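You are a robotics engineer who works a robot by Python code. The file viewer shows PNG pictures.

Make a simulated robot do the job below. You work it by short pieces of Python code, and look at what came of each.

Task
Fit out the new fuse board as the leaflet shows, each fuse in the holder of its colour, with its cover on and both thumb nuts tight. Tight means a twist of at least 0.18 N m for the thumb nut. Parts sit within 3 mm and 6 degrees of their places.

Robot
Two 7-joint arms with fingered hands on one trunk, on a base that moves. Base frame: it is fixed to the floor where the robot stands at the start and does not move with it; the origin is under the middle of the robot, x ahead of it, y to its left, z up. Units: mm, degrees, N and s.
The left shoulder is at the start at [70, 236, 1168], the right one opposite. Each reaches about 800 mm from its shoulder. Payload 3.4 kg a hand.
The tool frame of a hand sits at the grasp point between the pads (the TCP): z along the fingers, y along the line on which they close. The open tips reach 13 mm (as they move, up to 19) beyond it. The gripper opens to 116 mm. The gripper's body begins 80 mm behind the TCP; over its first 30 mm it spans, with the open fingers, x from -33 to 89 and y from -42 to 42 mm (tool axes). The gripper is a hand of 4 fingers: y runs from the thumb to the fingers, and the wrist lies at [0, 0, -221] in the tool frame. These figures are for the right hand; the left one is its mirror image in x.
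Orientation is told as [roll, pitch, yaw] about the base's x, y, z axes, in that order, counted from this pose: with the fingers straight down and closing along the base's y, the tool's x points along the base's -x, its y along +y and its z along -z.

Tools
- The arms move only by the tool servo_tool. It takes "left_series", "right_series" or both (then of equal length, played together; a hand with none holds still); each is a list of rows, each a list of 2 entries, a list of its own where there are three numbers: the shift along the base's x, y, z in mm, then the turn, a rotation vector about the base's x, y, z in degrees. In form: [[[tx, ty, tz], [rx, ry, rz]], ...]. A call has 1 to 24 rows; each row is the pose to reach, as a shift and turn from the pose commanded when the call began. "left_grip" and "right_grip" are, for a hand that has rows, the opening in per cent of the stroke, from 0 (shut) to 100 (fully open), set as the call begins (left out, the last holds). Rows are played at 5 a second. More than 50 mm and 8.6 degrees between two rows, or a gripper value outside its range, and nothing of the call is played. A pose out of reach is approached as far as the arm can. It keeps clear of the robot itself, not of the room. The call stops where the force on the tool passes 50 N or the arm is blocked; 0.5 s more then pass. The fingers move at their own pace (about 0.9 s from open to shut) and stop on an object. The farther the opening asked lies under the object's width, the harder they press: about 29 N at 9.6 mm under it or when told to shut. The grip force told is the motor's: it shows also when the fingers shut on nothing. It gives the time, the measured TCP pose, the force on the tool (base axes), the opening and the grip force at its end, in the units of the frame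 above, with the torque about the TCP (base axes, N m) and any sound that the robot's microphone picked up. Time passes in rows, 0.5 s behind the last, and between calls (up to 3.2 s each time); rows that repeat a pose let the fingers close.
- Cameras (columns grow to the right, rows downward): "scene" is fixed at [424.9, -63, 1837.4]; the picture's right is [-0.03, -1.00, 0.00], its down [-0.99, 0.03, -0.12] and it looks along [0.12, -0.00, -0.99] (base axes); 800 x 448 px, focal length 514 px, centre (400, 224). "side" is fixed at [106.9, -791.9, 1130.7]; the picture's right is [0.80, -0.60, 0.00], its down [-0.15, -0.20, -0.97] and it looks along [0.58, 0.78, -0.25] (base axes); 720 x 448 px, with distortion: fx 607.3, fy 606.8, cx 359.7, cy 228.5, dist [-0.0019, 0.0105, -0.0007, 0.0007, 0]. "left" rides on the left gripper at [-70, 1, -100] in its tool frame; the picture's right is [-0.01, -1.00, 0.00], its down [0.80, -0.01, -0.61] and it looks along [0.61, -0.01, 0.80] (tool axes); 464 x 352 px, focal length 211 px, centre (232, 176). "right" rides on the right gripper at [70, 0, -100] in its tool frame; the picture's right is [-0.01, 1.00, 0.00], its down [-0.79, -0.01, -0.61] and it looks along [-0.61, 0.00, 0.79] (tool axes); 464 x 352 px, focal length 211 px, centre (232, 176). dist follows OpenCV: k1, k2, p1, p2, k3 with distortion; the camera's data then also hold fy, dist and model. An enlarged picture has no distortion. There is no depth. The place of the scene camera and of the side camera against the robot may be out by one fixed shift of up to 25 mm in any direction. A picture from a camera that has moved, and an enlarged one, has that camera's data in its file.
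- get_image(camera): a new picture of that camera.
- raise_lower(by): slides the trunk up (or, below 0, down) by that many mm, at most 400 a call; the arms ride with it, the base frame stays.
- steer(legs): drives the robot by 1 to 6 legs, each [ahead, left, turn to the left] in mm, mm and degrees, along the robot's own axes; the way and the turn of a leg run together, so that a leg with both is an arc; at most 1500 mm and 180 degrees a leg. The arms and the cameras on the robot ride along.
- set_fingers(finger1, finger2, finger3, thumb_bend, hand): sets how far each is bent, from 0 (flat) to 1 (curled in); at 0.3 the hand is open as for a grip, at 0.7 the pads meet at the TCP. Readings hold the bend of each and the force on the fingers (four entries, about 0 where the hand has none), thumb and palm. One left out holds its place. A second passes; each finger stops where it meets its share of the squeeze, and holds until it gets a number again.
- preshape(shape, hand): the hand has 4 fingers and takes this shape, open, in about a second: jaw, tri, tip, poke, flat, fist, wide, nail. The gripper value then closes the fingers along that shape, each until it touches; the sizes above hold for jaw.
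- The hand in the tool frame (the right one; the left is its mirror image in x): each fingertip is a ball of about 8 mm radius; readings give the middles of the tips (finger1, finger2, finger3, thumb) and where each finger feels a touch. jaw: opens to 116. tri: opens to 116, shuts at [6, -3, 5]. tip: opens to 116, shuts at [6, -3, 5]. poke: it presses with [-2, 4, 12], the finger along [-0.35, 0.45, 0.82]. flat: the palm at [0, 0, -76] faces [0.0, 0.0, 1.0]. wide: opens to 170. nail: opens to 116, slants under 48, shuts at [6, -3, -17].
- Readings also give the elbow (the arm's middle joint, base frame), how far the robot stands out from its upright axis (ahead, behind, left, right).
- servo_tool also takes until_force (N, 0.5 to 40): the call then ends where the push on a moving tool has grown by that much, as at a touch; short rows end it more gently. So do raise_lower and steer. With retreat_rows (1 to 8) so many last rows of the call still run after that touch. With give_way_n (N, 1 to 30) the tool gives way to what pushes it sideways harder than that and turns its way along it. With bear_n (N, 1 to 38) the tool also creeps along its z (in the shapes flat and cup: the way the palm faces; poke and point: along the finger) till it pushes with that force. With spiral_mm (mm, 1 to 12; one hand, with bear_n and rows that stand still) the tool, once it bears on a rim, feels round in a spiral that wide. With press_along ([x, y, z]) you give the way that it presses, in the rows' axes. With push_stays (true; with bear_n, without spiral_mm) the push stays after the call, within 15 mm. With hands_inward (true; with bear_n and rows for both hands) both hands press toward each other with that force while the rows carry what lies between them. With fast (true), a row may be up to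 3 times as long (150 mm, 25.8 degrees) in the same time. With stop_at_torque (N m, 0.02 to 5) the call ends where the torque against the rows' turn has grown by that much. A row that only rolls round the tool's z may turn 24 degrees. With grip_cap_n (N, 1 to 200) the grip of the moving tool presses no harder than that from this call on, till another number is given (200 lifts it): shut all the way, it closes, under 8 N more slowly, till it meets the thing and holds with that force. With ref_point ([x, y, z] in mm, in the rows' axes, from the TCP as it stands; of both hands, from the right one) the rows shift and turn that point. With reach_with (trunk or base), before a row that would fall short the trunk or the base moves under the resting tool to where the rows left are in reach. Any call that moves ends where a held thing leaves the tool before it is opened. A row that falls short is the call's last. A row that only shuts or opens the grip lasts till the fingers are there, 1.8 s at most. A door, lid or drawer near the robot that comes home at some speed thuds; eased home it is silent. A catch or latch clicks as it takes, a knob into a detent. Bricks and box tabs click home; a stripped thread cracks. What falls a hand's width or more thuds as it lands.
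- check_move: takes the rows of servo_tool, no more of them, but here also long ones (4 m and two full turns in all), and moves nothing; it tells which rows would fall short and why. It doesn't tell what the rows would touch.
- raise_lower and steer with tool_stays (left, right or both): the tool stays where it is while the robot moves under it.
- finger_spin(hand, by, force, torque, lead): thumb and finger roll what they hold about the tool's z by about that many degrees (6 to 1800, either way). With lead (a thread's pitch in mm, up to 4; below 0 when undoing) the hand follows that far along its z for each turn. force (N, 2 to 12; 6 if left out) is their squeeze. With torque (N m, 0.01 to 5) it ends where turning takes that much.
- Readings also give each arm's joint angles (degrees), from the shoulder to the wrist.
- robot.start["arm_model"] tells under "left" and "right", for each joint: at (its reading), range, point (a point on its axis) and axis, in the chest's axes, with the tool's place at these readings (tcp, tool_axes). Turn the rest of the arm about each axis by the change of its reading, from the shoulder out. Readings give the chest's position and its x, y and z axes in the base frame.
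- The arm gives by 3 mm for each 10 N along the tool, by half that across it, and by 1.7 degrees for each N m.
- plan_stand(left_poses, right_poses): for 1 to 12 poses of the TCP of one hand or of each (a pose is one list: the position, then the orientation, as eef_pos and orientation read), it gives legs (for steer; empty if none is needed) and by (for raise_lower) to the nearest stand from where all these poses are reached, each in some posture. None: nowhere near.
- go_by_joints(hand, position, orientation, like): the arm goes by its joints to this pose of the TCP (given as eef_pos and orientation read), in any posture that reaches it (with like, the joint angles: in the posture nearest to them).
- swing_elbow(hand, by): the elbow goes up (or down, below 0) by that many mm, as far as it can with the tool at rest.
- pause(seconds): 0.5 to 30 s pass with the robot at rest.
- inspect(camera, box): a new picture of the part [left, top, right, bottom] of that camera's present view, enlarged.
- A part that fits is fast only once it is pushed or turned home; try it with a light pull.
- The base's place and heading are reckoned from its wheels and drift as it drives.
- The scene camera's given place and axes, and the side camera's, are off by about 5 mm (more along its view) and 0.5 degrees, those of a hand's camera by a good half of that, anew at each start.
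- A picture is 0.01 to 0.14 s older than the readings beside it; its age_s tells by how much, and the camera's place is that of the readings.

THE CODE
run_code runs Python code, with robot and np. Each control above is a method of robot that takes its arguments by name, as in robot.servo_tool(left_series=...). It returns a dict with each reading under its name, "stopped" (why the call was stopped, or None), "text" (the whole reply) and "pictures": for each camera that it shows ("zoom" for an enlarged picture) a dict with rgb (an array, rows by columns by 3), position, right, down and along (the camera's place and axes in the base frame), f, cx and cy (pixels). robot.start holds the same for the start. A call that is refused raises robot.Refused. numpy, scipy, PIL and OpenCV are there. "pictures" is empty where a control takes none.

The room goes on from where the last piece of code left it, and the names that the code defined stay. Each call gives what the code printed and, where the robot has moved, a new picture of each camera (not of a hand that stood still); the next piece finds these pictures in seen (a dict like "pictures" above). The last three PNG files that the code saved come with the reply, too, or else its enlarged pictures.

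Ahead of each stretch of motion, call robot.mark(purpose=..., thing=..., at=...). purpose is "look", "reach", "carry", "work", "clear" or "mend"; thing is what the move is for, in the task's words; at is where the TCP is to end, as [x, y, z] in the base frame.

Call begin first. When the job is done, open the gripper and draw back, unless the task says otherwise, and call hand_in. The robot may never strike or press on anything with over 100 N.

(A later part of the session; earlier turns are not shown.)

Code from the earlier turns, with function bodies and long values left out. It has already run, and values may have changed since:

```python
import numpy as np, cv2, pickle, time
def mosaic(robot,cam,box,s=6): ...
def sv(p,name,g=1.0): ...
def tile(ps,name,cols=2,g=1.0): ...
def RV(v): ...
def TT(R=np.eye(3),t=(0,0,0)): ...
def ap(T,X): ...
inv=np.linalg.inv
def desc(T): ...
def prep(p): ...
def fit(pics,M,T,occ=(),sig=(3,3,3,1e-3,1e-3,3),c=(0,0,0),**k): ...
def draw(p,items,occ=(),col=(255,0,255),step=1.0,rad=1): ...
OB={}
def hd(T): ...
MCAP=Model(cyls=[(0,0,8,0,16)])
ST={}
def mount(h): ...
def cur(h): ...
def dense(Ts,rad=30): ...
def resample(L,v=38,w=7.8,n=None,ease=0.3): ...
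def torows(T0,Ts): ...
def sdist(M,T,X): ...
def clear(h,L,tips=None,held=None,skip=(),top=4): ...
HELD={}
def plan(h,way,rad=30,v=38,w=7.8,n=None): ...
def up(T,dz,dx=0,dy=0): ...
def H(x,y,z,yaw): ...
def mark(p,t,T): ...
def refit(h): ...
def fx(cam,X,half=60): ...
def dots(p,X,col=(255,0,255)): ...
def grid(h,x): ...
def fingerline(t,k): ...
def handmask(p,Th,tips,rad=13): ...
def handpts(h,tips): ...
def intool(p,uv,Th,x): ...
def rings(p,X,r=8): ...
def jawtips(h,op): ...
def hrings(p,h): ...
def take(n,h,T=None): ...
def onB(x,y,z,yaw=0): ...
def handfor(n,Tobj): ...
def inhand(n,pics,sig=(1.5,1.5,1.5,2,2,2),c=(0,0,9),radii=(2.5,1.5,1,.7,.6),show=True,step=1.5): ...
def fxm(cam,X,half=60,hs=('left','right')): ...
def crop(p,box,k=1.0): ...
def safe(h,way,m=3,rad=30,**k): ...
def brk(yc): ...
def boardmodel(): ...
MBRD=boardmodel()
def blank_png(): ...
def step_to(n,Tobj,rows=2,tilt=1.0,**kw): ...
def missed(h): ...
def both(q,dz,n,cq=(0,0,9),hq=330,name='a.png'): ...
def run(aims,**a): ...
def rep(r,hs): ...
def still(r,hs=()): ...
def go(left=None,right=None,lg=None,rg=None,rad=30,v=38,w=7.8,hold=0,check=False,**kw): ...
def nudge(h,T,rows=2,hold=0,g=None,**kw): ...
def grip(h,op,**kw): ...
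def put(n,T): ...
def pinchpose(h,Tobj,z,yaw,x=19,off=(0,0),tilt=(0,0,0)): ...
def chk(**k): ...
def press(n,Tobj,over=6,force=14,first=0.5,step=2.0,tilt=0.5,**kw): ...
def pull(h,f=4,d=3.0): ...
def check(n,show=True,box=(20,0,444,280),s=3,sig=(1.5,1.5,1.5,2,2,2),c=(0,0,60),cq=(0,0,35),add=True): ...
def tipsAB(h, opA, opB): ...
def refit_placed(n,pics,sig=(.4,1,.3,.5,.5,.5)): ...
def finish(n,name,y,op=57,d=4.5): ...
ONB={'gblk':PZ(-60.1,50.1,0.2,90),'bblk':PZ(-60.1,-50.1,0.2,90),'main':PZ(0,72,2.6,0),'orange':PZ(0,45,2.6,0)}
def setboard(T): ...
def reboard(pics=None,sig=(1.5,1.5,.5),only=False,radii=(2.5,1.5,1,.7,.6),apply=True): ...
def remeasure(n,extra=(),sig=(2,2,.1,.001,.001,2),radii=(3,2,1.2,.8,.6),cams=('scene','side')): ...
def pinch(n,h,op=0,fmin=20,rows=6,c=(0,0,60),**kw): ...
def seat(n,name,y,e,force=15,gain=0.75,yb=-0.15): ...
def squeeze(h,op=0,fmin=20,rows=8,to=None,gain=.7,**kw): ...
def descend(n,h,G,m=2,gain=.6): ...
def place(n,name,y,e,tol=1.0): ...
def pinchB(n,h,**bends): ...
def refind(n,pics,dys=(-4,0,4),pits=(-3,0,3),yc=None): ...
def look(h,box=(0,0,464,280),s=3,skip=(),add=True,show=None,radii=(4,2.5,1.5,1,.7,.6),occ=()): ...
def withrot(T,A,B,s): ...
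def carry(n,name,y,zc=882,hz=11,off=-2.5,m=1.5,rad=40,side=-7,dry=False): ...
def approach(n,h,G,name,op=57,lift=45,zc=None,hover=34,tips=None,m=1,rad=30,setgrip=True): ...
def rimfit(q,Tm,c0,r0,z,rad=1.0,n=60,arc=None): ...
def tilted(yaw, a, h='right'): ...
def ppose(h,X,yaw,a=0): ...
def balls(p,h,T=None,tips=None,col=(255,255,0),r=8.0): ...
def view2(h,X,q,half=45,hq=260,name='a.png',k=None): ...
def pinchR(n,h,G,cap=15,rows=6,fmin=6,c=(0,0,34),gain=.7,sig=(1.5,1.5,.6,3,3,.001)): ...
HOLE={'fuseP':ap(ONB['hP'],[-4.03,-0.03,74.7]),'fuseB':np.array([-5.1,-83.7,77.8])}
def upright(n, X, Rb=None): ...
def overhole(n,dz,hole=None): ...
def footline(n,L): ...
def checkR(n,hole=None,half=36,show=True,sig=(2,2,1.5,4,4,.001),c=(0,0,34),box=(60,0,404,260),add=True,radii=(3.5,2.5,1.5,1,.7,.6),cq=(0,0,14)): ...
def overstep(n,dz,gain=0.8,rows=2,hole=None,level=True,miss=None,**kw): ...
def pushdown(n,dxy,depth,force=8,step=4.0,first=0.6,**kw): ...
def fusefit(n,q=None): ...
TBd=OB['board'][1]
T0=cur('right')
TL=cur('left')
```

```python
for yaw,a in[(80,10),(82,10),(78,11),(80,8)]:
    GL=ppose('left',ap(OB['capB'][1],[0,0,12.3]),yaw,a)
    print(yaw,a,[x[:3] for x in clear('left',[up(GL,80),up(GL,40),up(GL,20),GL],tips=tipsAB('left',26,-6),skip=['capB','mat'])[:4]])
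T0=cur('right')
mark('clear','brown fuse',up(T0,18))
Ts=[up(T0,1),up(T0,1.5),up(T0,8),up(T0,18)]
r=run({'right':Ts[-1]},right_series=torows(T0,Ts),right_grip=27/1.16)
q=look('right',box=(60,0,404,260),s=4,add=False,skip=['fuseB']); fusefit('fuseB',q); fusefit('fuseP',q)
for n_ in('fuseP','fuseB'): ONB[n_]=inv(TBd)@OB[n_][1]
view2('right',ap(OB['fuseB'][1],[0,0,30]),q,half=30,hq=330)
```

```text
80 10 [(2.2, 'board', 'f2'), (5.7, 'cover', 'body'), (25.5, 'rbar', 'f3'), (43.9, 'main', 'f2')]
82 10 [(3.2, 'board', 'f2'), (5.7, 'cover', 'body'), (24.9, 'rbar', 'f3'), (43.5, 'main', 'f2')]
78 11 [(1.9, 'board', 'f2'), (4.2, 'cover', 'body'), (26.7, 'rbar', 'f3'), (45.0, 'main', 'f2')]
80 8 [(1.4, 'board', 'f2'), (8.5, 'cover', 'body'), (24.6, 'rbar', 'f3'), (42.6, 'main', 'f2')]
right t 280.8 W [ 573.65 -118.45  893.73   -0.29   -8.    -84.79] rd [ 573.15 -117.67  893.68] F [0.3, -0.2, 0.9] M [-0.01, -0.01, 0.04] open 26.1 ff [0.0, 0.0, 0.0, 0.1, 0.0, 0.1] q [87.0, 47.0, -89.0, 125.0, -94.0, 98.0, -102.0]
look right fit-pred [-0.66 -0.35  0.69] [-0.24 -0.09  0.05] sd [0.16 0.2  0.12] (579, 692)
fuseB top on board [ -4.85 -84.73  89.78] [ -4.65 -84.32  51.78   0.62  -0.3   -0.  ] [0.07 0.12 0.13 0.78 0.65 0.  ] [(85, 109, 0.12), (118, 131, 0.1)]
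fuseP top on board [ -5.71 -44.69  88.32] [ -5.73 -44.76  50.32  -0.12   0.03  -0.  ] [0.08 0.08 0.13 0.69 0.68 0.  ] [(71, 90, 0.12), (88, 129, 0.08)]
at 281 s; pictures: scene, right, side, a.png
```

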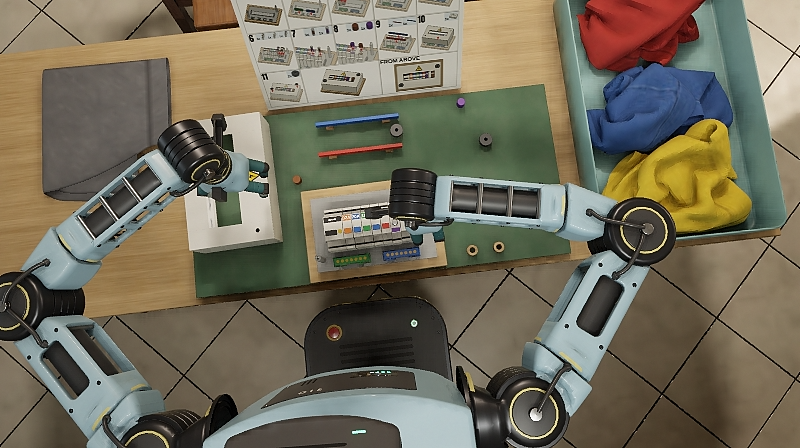

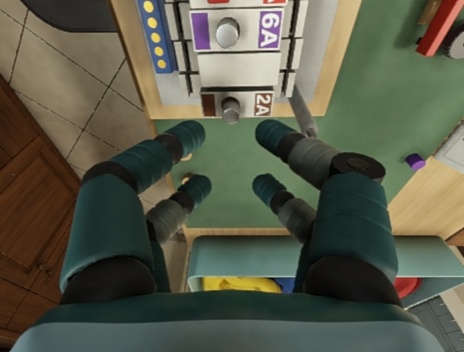

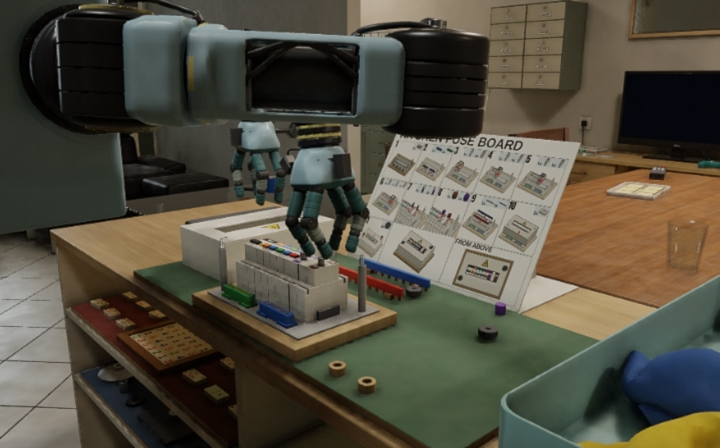

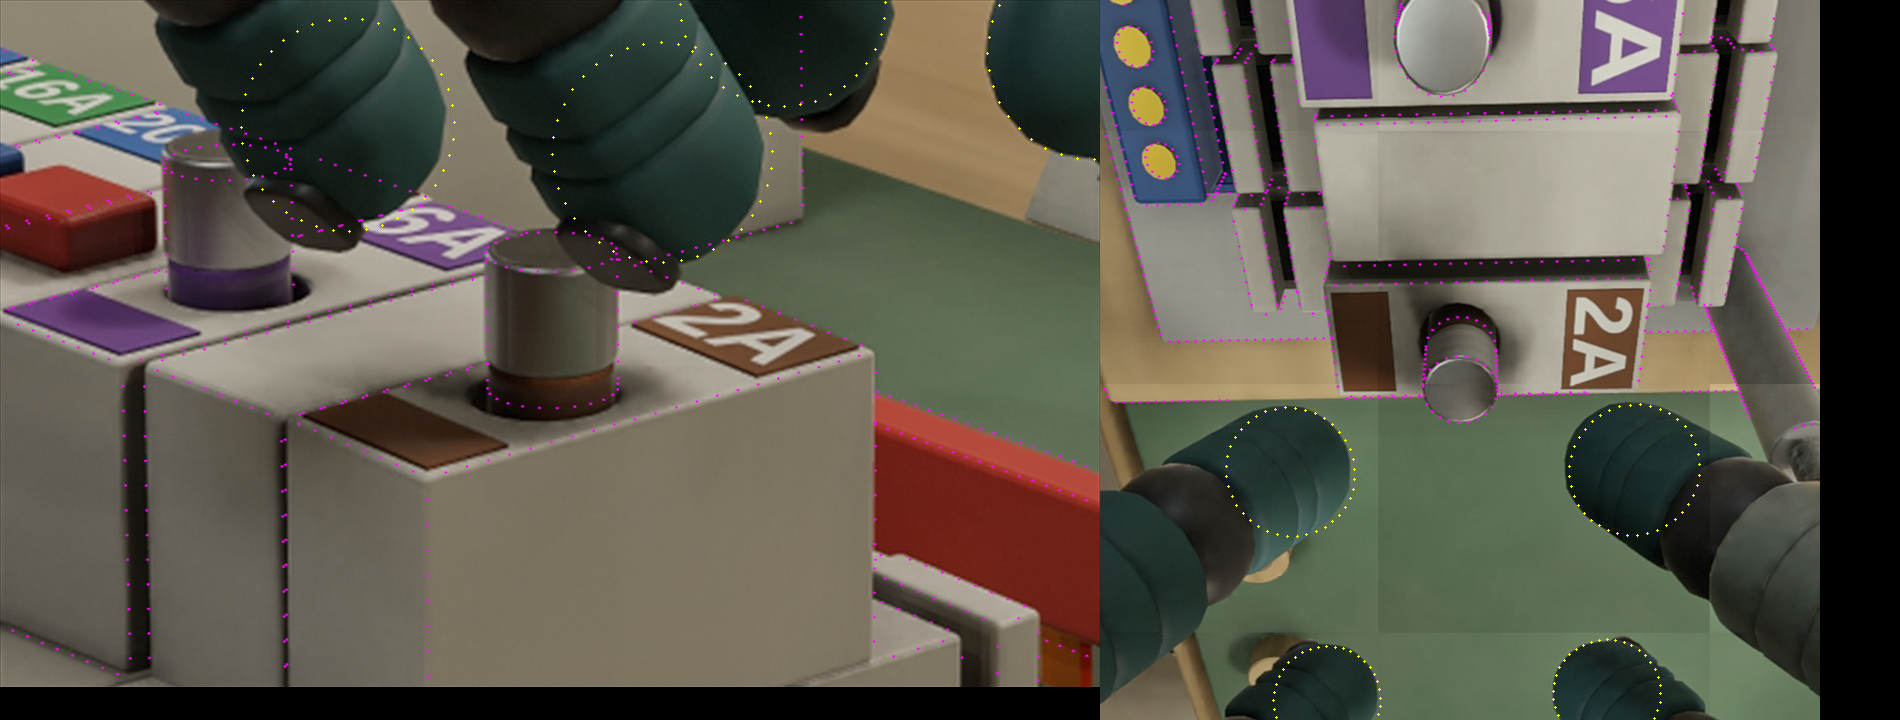

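```python
OB['fuseP'][1]=TT(TBd[:3,:3],ap(TBd,[-5.65,-44.8,51.6])); ONB['fuseP']=inv(TBd)@OB['fuseP'][1]
HOLE['capP']=np.array([-5.4,-45.1,77.7]); HOLE['capB']=np.array([-4.9,-84.4,77.8])
for n_ in('capP','capB'):
    X=ap(OB[n_][1],[0,0,8]); pics=[fxm('scene',X,30)]+([fxm('side',X,30)] if n_=='capP' else [])
    for p in pics: prep(p)
    T,sd,info=fit(pics,MCAP,OB[n_][1],[],sig=(2,2,.1,.001,.001,.001),c=(0,0,8),radii=(2.5,1.5,1,.7,.6),step=1.0); print(n_,desc(T),info); OB[n_][1]=T
R=RV([0,-2.5,0])@tilted(286,20); GR=TT(R,ap(OB['capP'][1],[0,0,12.6])-R@[19,0,4.7])
GL=ppose('left',ap(OB['capB'][1],[0.5,0,12.6]),83,10)
T0=cur('right'); TL=cur('left')
wr=[up(T0,10,dx=25,dy=-12),withrot(up(GR,85,dx=-55,dy=10),T0,GR,1),up(GR,45,dx=-6),up(GR,20)]
wl=[withrot(up(GL,TL[2,3]-GL[2,3]-10,dy=-3),TL,GL,1),up(GL,60),up(GL,30)]
safe('right',wr,tips=jawtips('right',27),m=3,skip=['mat']); safe('left',wl,tips=jawtips('left',28),m=3,skip=['mat'])
chk(left=wl,right=wr)
```

```text
capP [ 833.04 -207.32  757.99    0.      0.     -0.  ] [(133, 165, 0.23), (138, 165, 0.17)]
capB [675.84 144.04 757.97  -0.     0.    -0.  ] [(141, 164, 0.23)]
clear [(12.8, 'capP', 'f4', 1.0), (13.2, 'fuseB', 'f4', 0.17), (17.0, 'board', 'f1', 0.27), (19.1, 'hB', 'f1', 0.0)]
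clear [(18.2, 'cover', 'f1', 1.0), (18.9, 'board', 'f1', 1.0), (22.0, 'capB', 'f1', 1.0), (31.1, 'rbar', 'f3', 1.0)]
every row is in reach
at 281 s; pictures: scene, side, 1620_zoom.png, 1621_zoom.png, 1622_zoom.png
```

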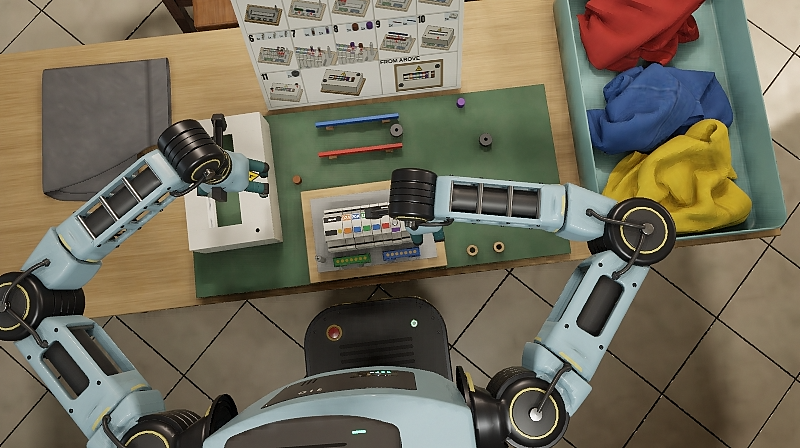

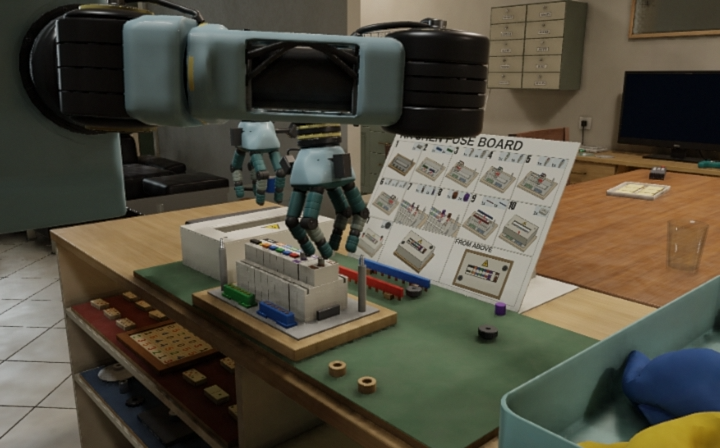

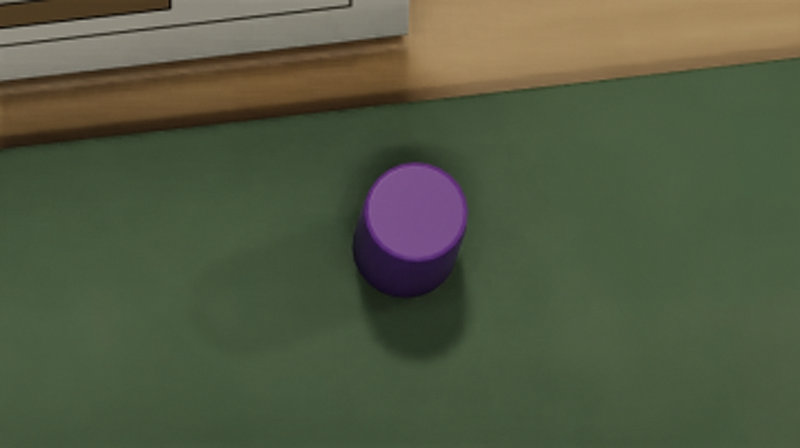

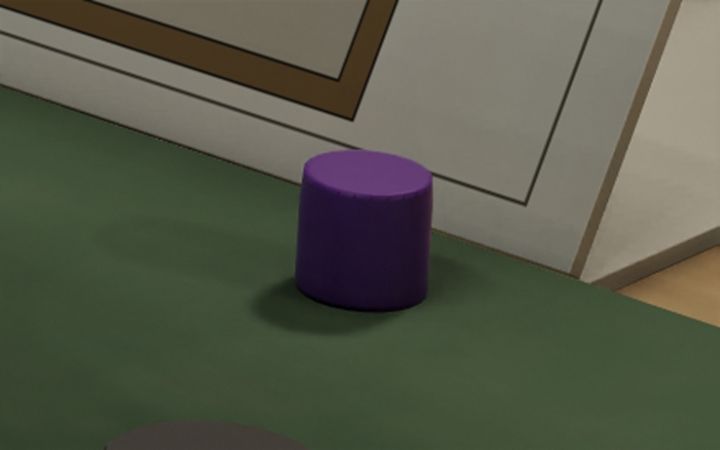

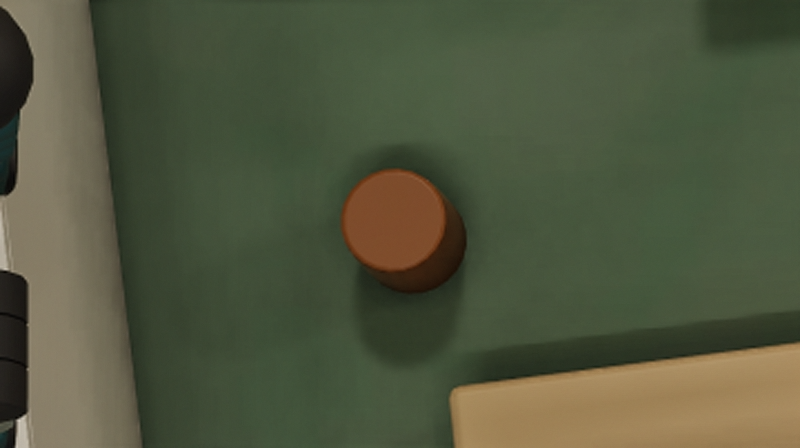

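```python
mark('reach','purple fuse cap (right hand) and brown fuse cap (left hand)',GR)
r=go(left=wl,right=wr,lg=0)
r=pinchB('capB','left',finger1=0.605,thumb_bend=0.605)
ST['aim']=wr[-1]; qR=look('right',s=3); missed('right')
ST['aim']=wl[-1]; qL=look('left',s=3); missed('left')
view2('right',ap(OB['capP'][1],[0,0,20]),qR,half=45,name='a.png')
its=[tuple(v) for v in OB.values()]
sv(draw(balls(qL,'left'),its,step=2),'b.png',.8)
```

```text
left t 284.2 W [674.16 126.28 808.5    0.    10.    83.  ] rd [673.84 125.63 809.26] F [0.2, 0.0, 0.7] M [0.0, 0.04, -0.01] open 0.0 ff [0.0, 0.1, 0.0, 0.0, 0.0, 0.0] q [71.0, 31.0, -81.0, 89.0, -99.0, 81.0, 44.0]
right t 284.2 W [ 837.04 -222.94  801.69    2.57  -20.67  -74.89] rd [ 837.58 -219.85  803.75] F [0.2, -0.3, -0.2] M [-0.01, 0.03, 0.0] open 26.3 ff [0.0, 0.0, 0.0, 0.0, 0.0, 0.0] q [81.0, 25.0, -96.0, 54.0, -111.0, 82.0, -158.0]
left t 285.1 W [674.16 126.28 808.5    0.    10.    83.  ] rd [673.94 125.43 809.56] F [-0.2, -0.03, -0.13] M [0.02, -0.03, 0.01] open 27.8 ff [0.0, 0.0, 0.0, 0.1, 0.0, 0.0] q [71.0, 31.0, -81.0, 89.0, -99.0, 81.0, 44.0]
[[-19.1, 21.2, 3.9], [19.1, 2.9, 3.8], [18.8, -6.5, 3.8], [-17.0, -22.1, 5.3]] [0.61, 0.72, 0.71, 0.61] None
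look right fit-pred [ 0.17 -3.42 -0.37] [ 0.   -0.06  0.06] sd [0.64 0.69 0.6 ] (99, 120)
  miss [1.97 0.43 0.74] [ 0.52 -0.02  0.05]
look left fit-pred [ 0.79 -0.05 -1.21] [ 0.03 -0.08  0.05] sd [0.2  0.13 0.11] (644, 803)
  miss [-0.02 -1.55  0.28] [-0.04  0.07 -0.32]
at 285 s; pictures: scene, right, left, side, a.png, b.png
```

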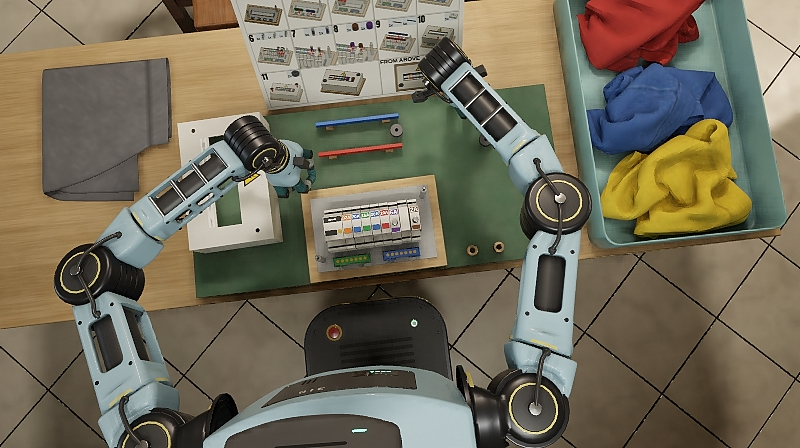

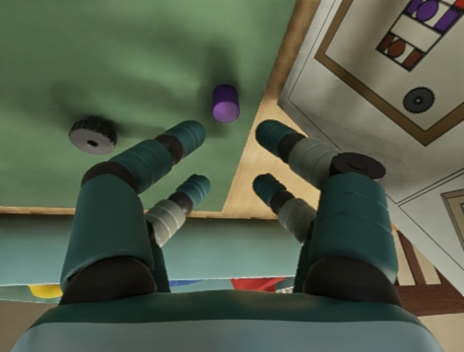

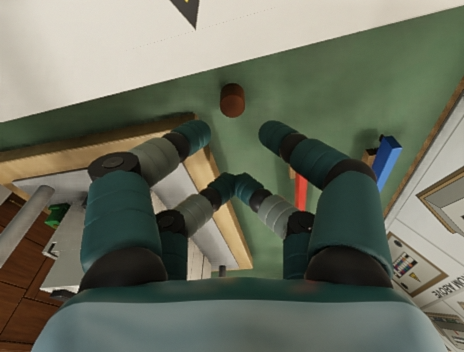

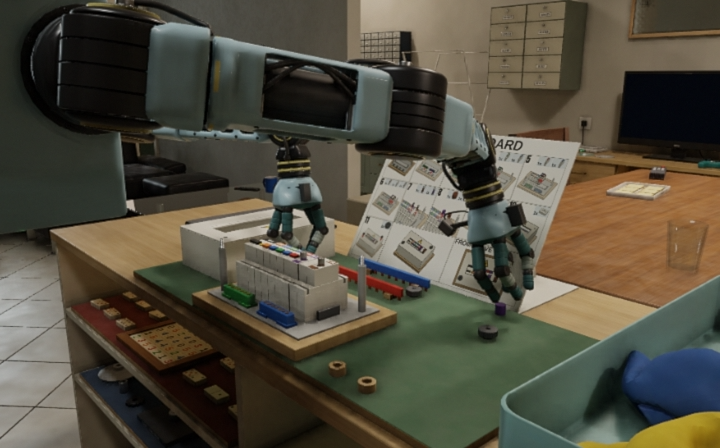

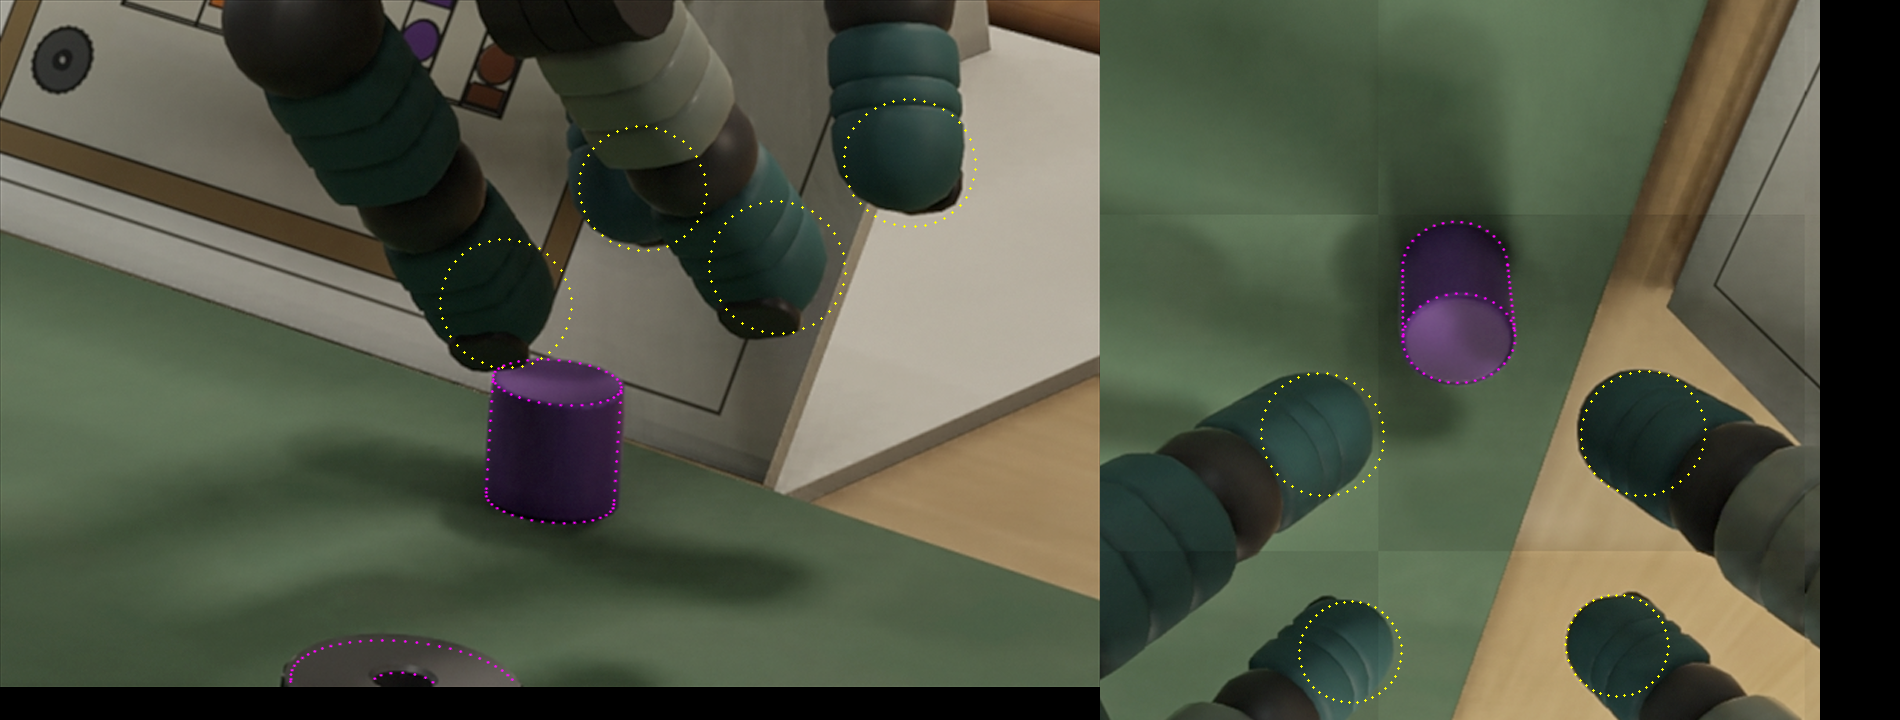

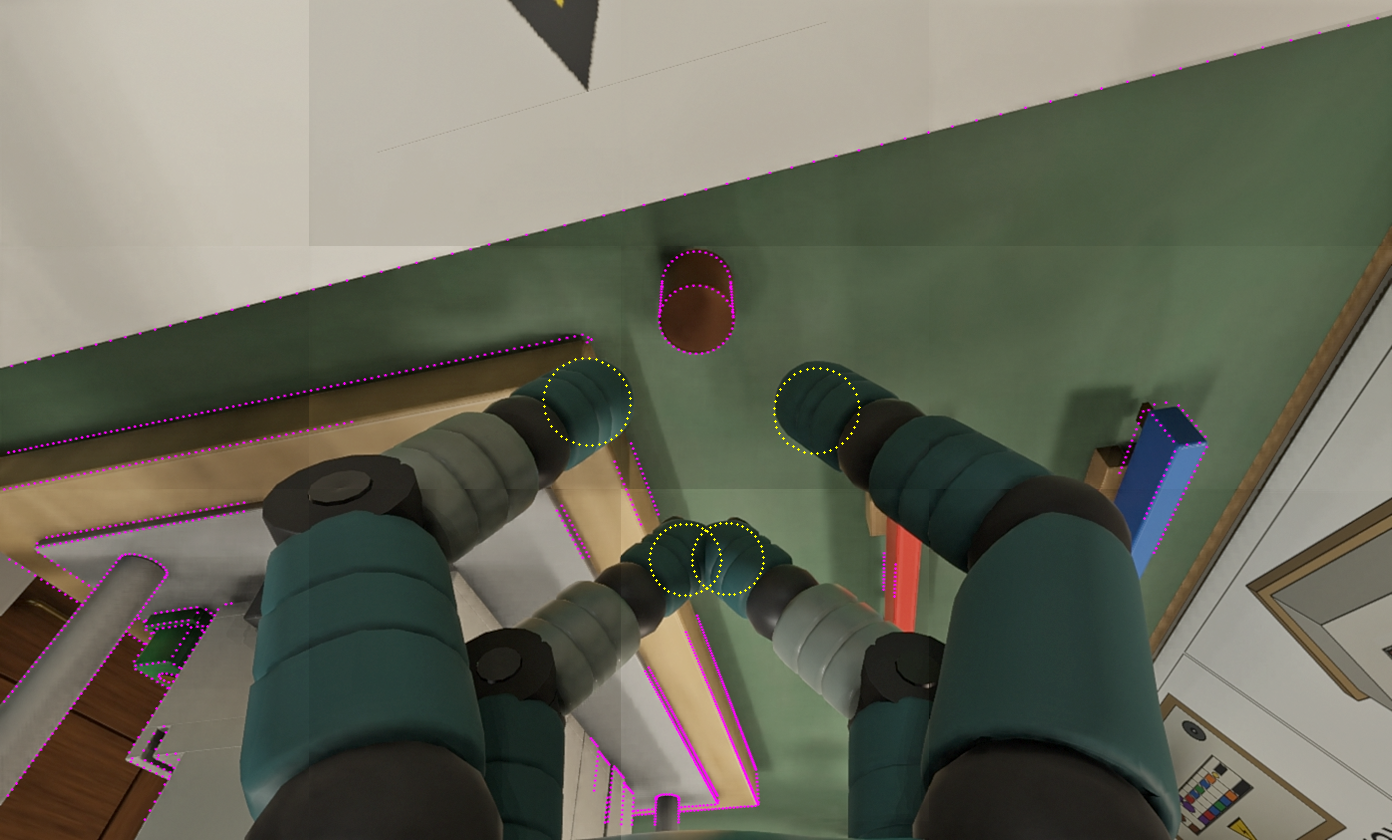

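```python
ST['right_fit']=TT(t=[-0.3,1.7,1.4])@ST['right_fit']
eR=cur('right')[:3,3]-wr[-1][:3,3]; eL=cur('left')[:3,3]-wl[-1][:3,3]
GR2=TT(t=eR*.35)@GR; GL2=TT(t=eL*.3)@GL
wr2=[up(GR2,11),GR2]; wl2=[up(GL2,17),GL2]
safe('right',wr2,m=1,skip=['mat']); safe('left',wl2,m=1,skip=['mat'])
r=go(left=wl2,right=wr2,v=14)
ST['aim']=GR; qR=look('right',s=3); missed('right')
ST['aim']=GL; qL=look('left',s=3); missed('left')
print(ap(inv(OB['capP'][1])@cur('right'),ST['right_tips']),ap(inv(OB['capB'][1])@cur('left'),ST['left_tips']))
view2('right',ap(OB['capP'][1],[0,0,12]),qR,half=45,name='a.png')
sv(draw(balls(qL,'left'),its,step=2),'b.png',.8)
```

```text
clear [(4.0, 'capP', 'f4', 1.0), (8.7, 'leaflet', 'f1', 1.0), (46.5, 'nutR', 'f3', 1.0), (60.2, 'bbar', 'body', 1.0)]
clear [(4.7, 'capB', 'f1', 1.0), (4.8, 'board', 'f1', 1.0), (6.1, 'cover', 'body', 1.0), (23.4, 'rbar', 'f3', 1.0)]
left t 286.5 W [674.15 125.81 778.58   0.    10.    83.  ] rd [674.95 127.63 780.46] F [-0.3, 0.2, 0.1] M [0.0, 0.02, 0.0] open 29.1 ff [0.0, 0.1, 0.1, 0.0, 0.0, 0.0] q [68.0, 30.0, -82.0, 86.0, -101.0, 78.0, 43.0]
right t 286.5 W [ 837.63 -222.19  782.44    2.57  -20.67  -74.89] rd [ 835.78 -222.66  780.55] F [-0.3, -0.3, 0.3] M [0.01, -0.01, 0.02] open 26.3 ff [0.1, 0.0, 0.0, 0.1, 0.1, 0.1] q [79.0, 24.0, -97.0, 52.0, -112.0, 79.0, -157.0]
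look right fit-pred [ 0.37 -2.34 -0.85] [ 0.03 -0.06  0.04] sd [0.56 0.6  0.59] (85, 95)
  miss [ 0.32 -2.36 -2.4 ] [ 0.04 -0.03  0.1 ]
look left fit-pred [ 0.6  -1.25 -0.02] [-0.06 -0.04  0.04] sd [0.25 0.18 0.14] (335, 474)
  miss [0.98 0.88 0.75] [0.02 0.17 0.19]
[[ 20.67   3.64  12.25]
 [ 29.83 -30.59  23.98]
 [-10.5  -42.62  22.65]
 [-19.52  -8.64   9.31]] [[-19.77   3.24  14.15]
 [ -5.89 -35.87  20.86]
 [  3.48 -36.69  20.78]
 [ 23.09  -3.79  13.04]]
at 287 s; pictures: scene, right, left, side, a.png, b.png
```

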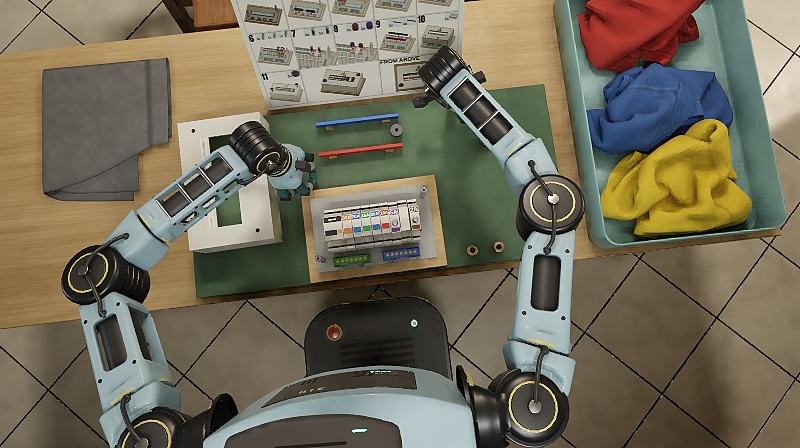

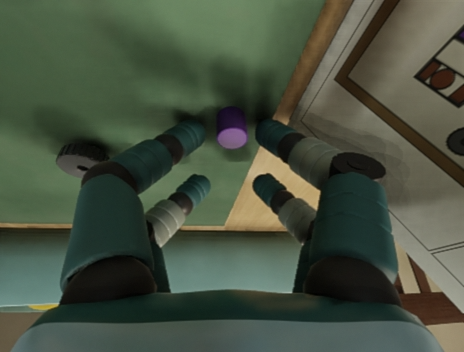

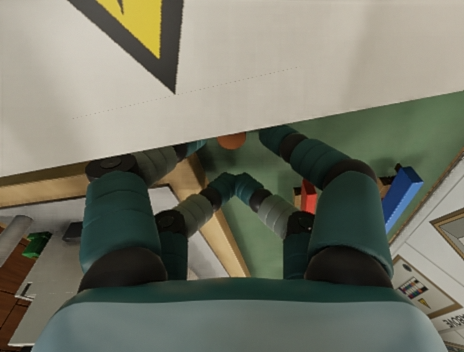

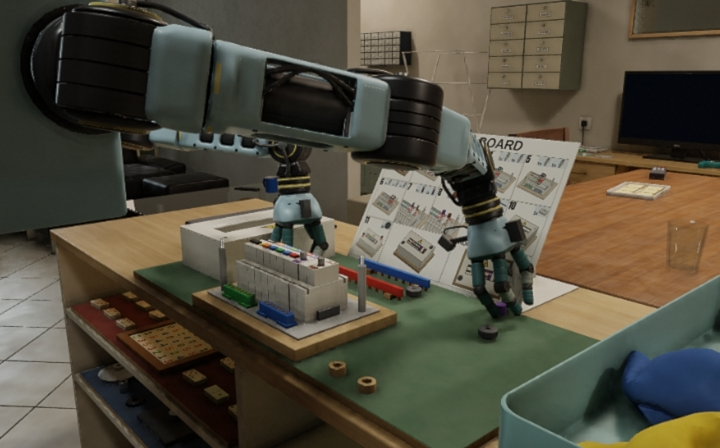

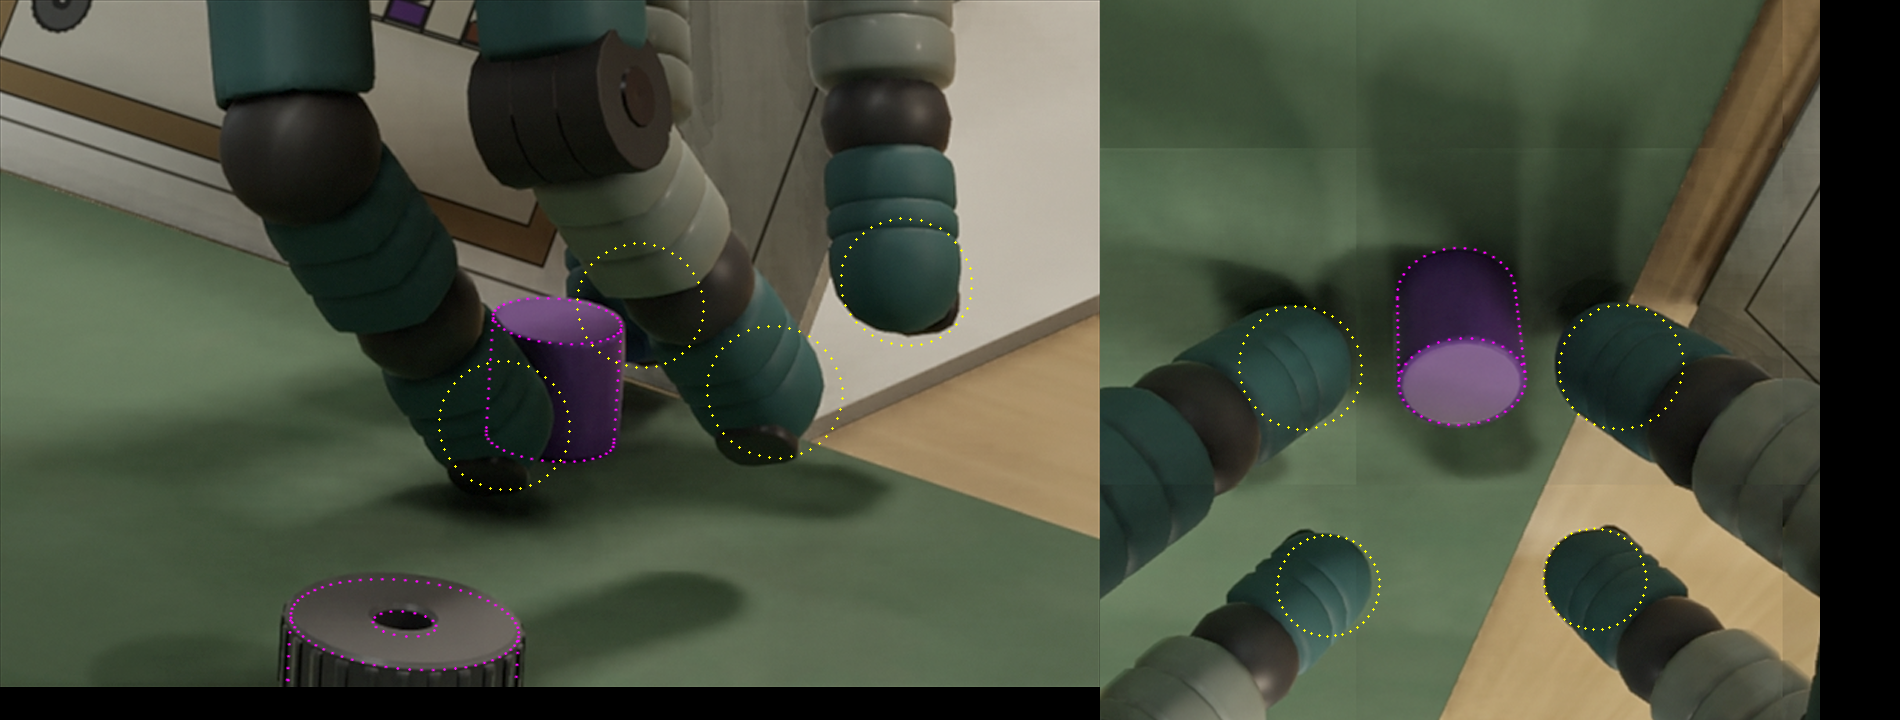

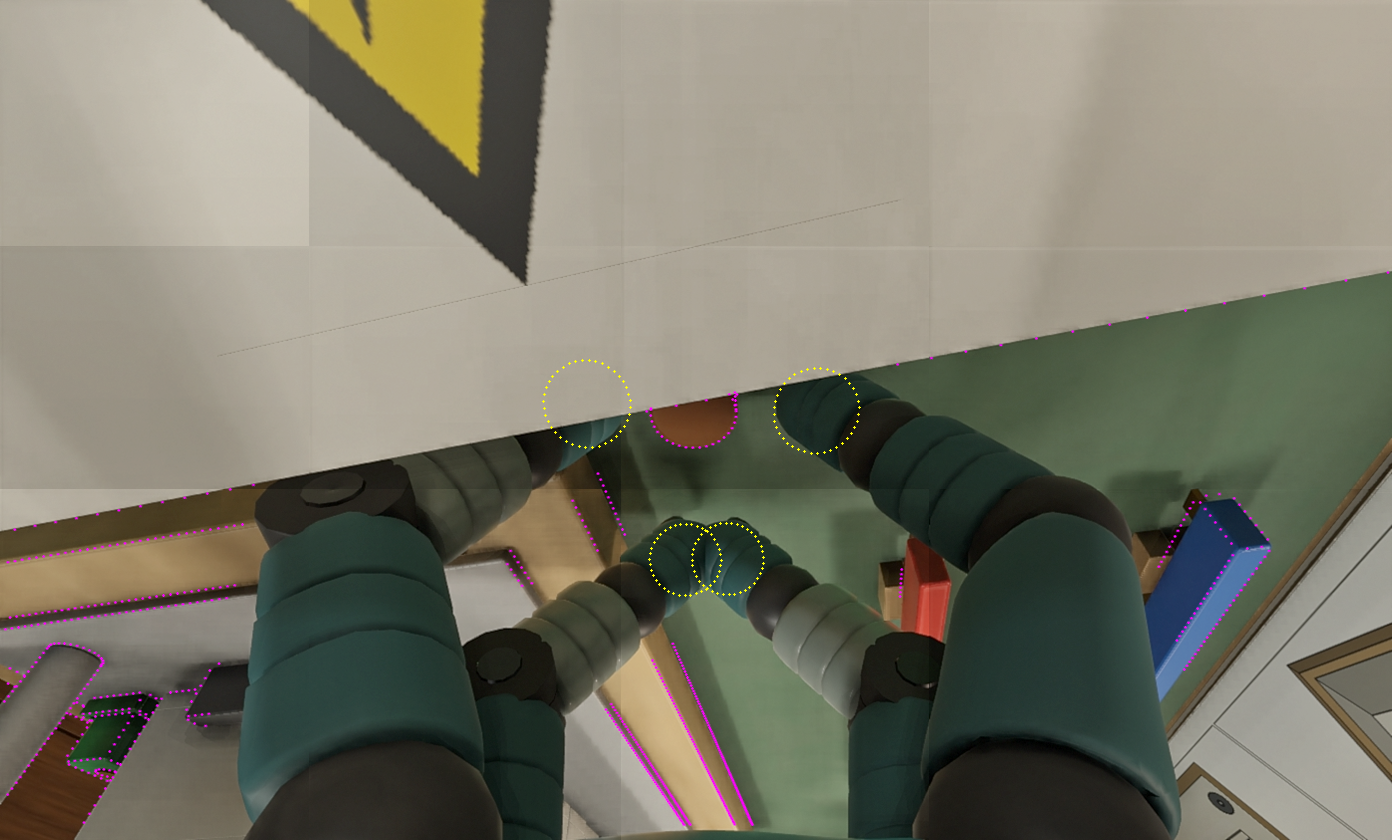

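```python
ST['right_fit']=TT(t=[-0.3,1.7,1.4])@ST['right_fit']
TR0=cur('right'); TL0=cur('left'); TR1=up(TR0,0.4,dy=0.4,dx=-0.2); TL1=up(TL0,-0.6,dx=-0.7)
r=run({'left':TL1,'right':TR1},left_series=torows(TL0,[TL1]*7),right_series=torows(TR0,[TR1]*7),left_grip=0,right_grip=0,grip_cap_n=18)
for k in range(4):
    if min(sorted(r[h+'_finger forces'])[-2] for h in('left','right'))>7: break
    r=still(robot.pause(seconds=0.6),['left','right'])
for h in('left','right'): print(r[h+'_fingertips'],r.get(h+'_touch'))
take('capP','right'); take('capB','left'); print(ap(HELD['capP'],[0,0,12.6]),ap(HELD['capB'],[0,0,12.6]))
p=mosaic(robot,'right',[132,60,332,220],4); pl=mosaic(robot,'left',[132,60,332,220],4); dz=fx('side',ap(OB['capP'][1],[0,0,12]),30)
tile([dz,p,pl],'a.png',g=.8)
```

```text
left t 288.7 W [674.44 127.16 778.65   0.17  10.    83.22] rd [673.95 127.93 779.56] F [-0.11, -0.03, 0.07] M [0.02, 0.02, 0.01] open 8.2 ff [16.2, 0.0, 0.0, 0.0, 16.1, 0.0] q [68.0, 31.0, -83.0, 86.0, -101.0, 78.0, 43.0]
right t 288.7 W [ 836.86 -223.19  781.08    2.61  -20.64  -74.81] rd [ 835.78 -222.76  780.65] F [-0.06, -0.08, -0.05] M [0.01, 0.02, -0.02] open 6.4 ff [17.6, 0.0, 0.0, 0.0, 17.7, 0.0] q [79.0, 24.0, -97.0, 52.0, -112.0, 79.0, -157.0]
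[[-18.9, 14.1, 4.0], [19.4, 5.7, 3.5], [19.3, -4.8, 4.7], [-17.8, -12.0, 2.9]] [[-19.4, 9.2, 3.9], None, None, [-18.1, -6.5, 4.5]]
[[18.4, 14.4, 5.0], [-19.0, 4.5, 3.9], [-18.3, -5.0, 3.4], [19.5, -10.5, 4.4]] [[19.5, 9.6, 4.0], None, None, [18.1, -6.7, 3.9]]
[18.97  0.29  4.09] [-18.07   0.58   5.02]
at 289 s; pictures: scene, right, left, side, a.png
```

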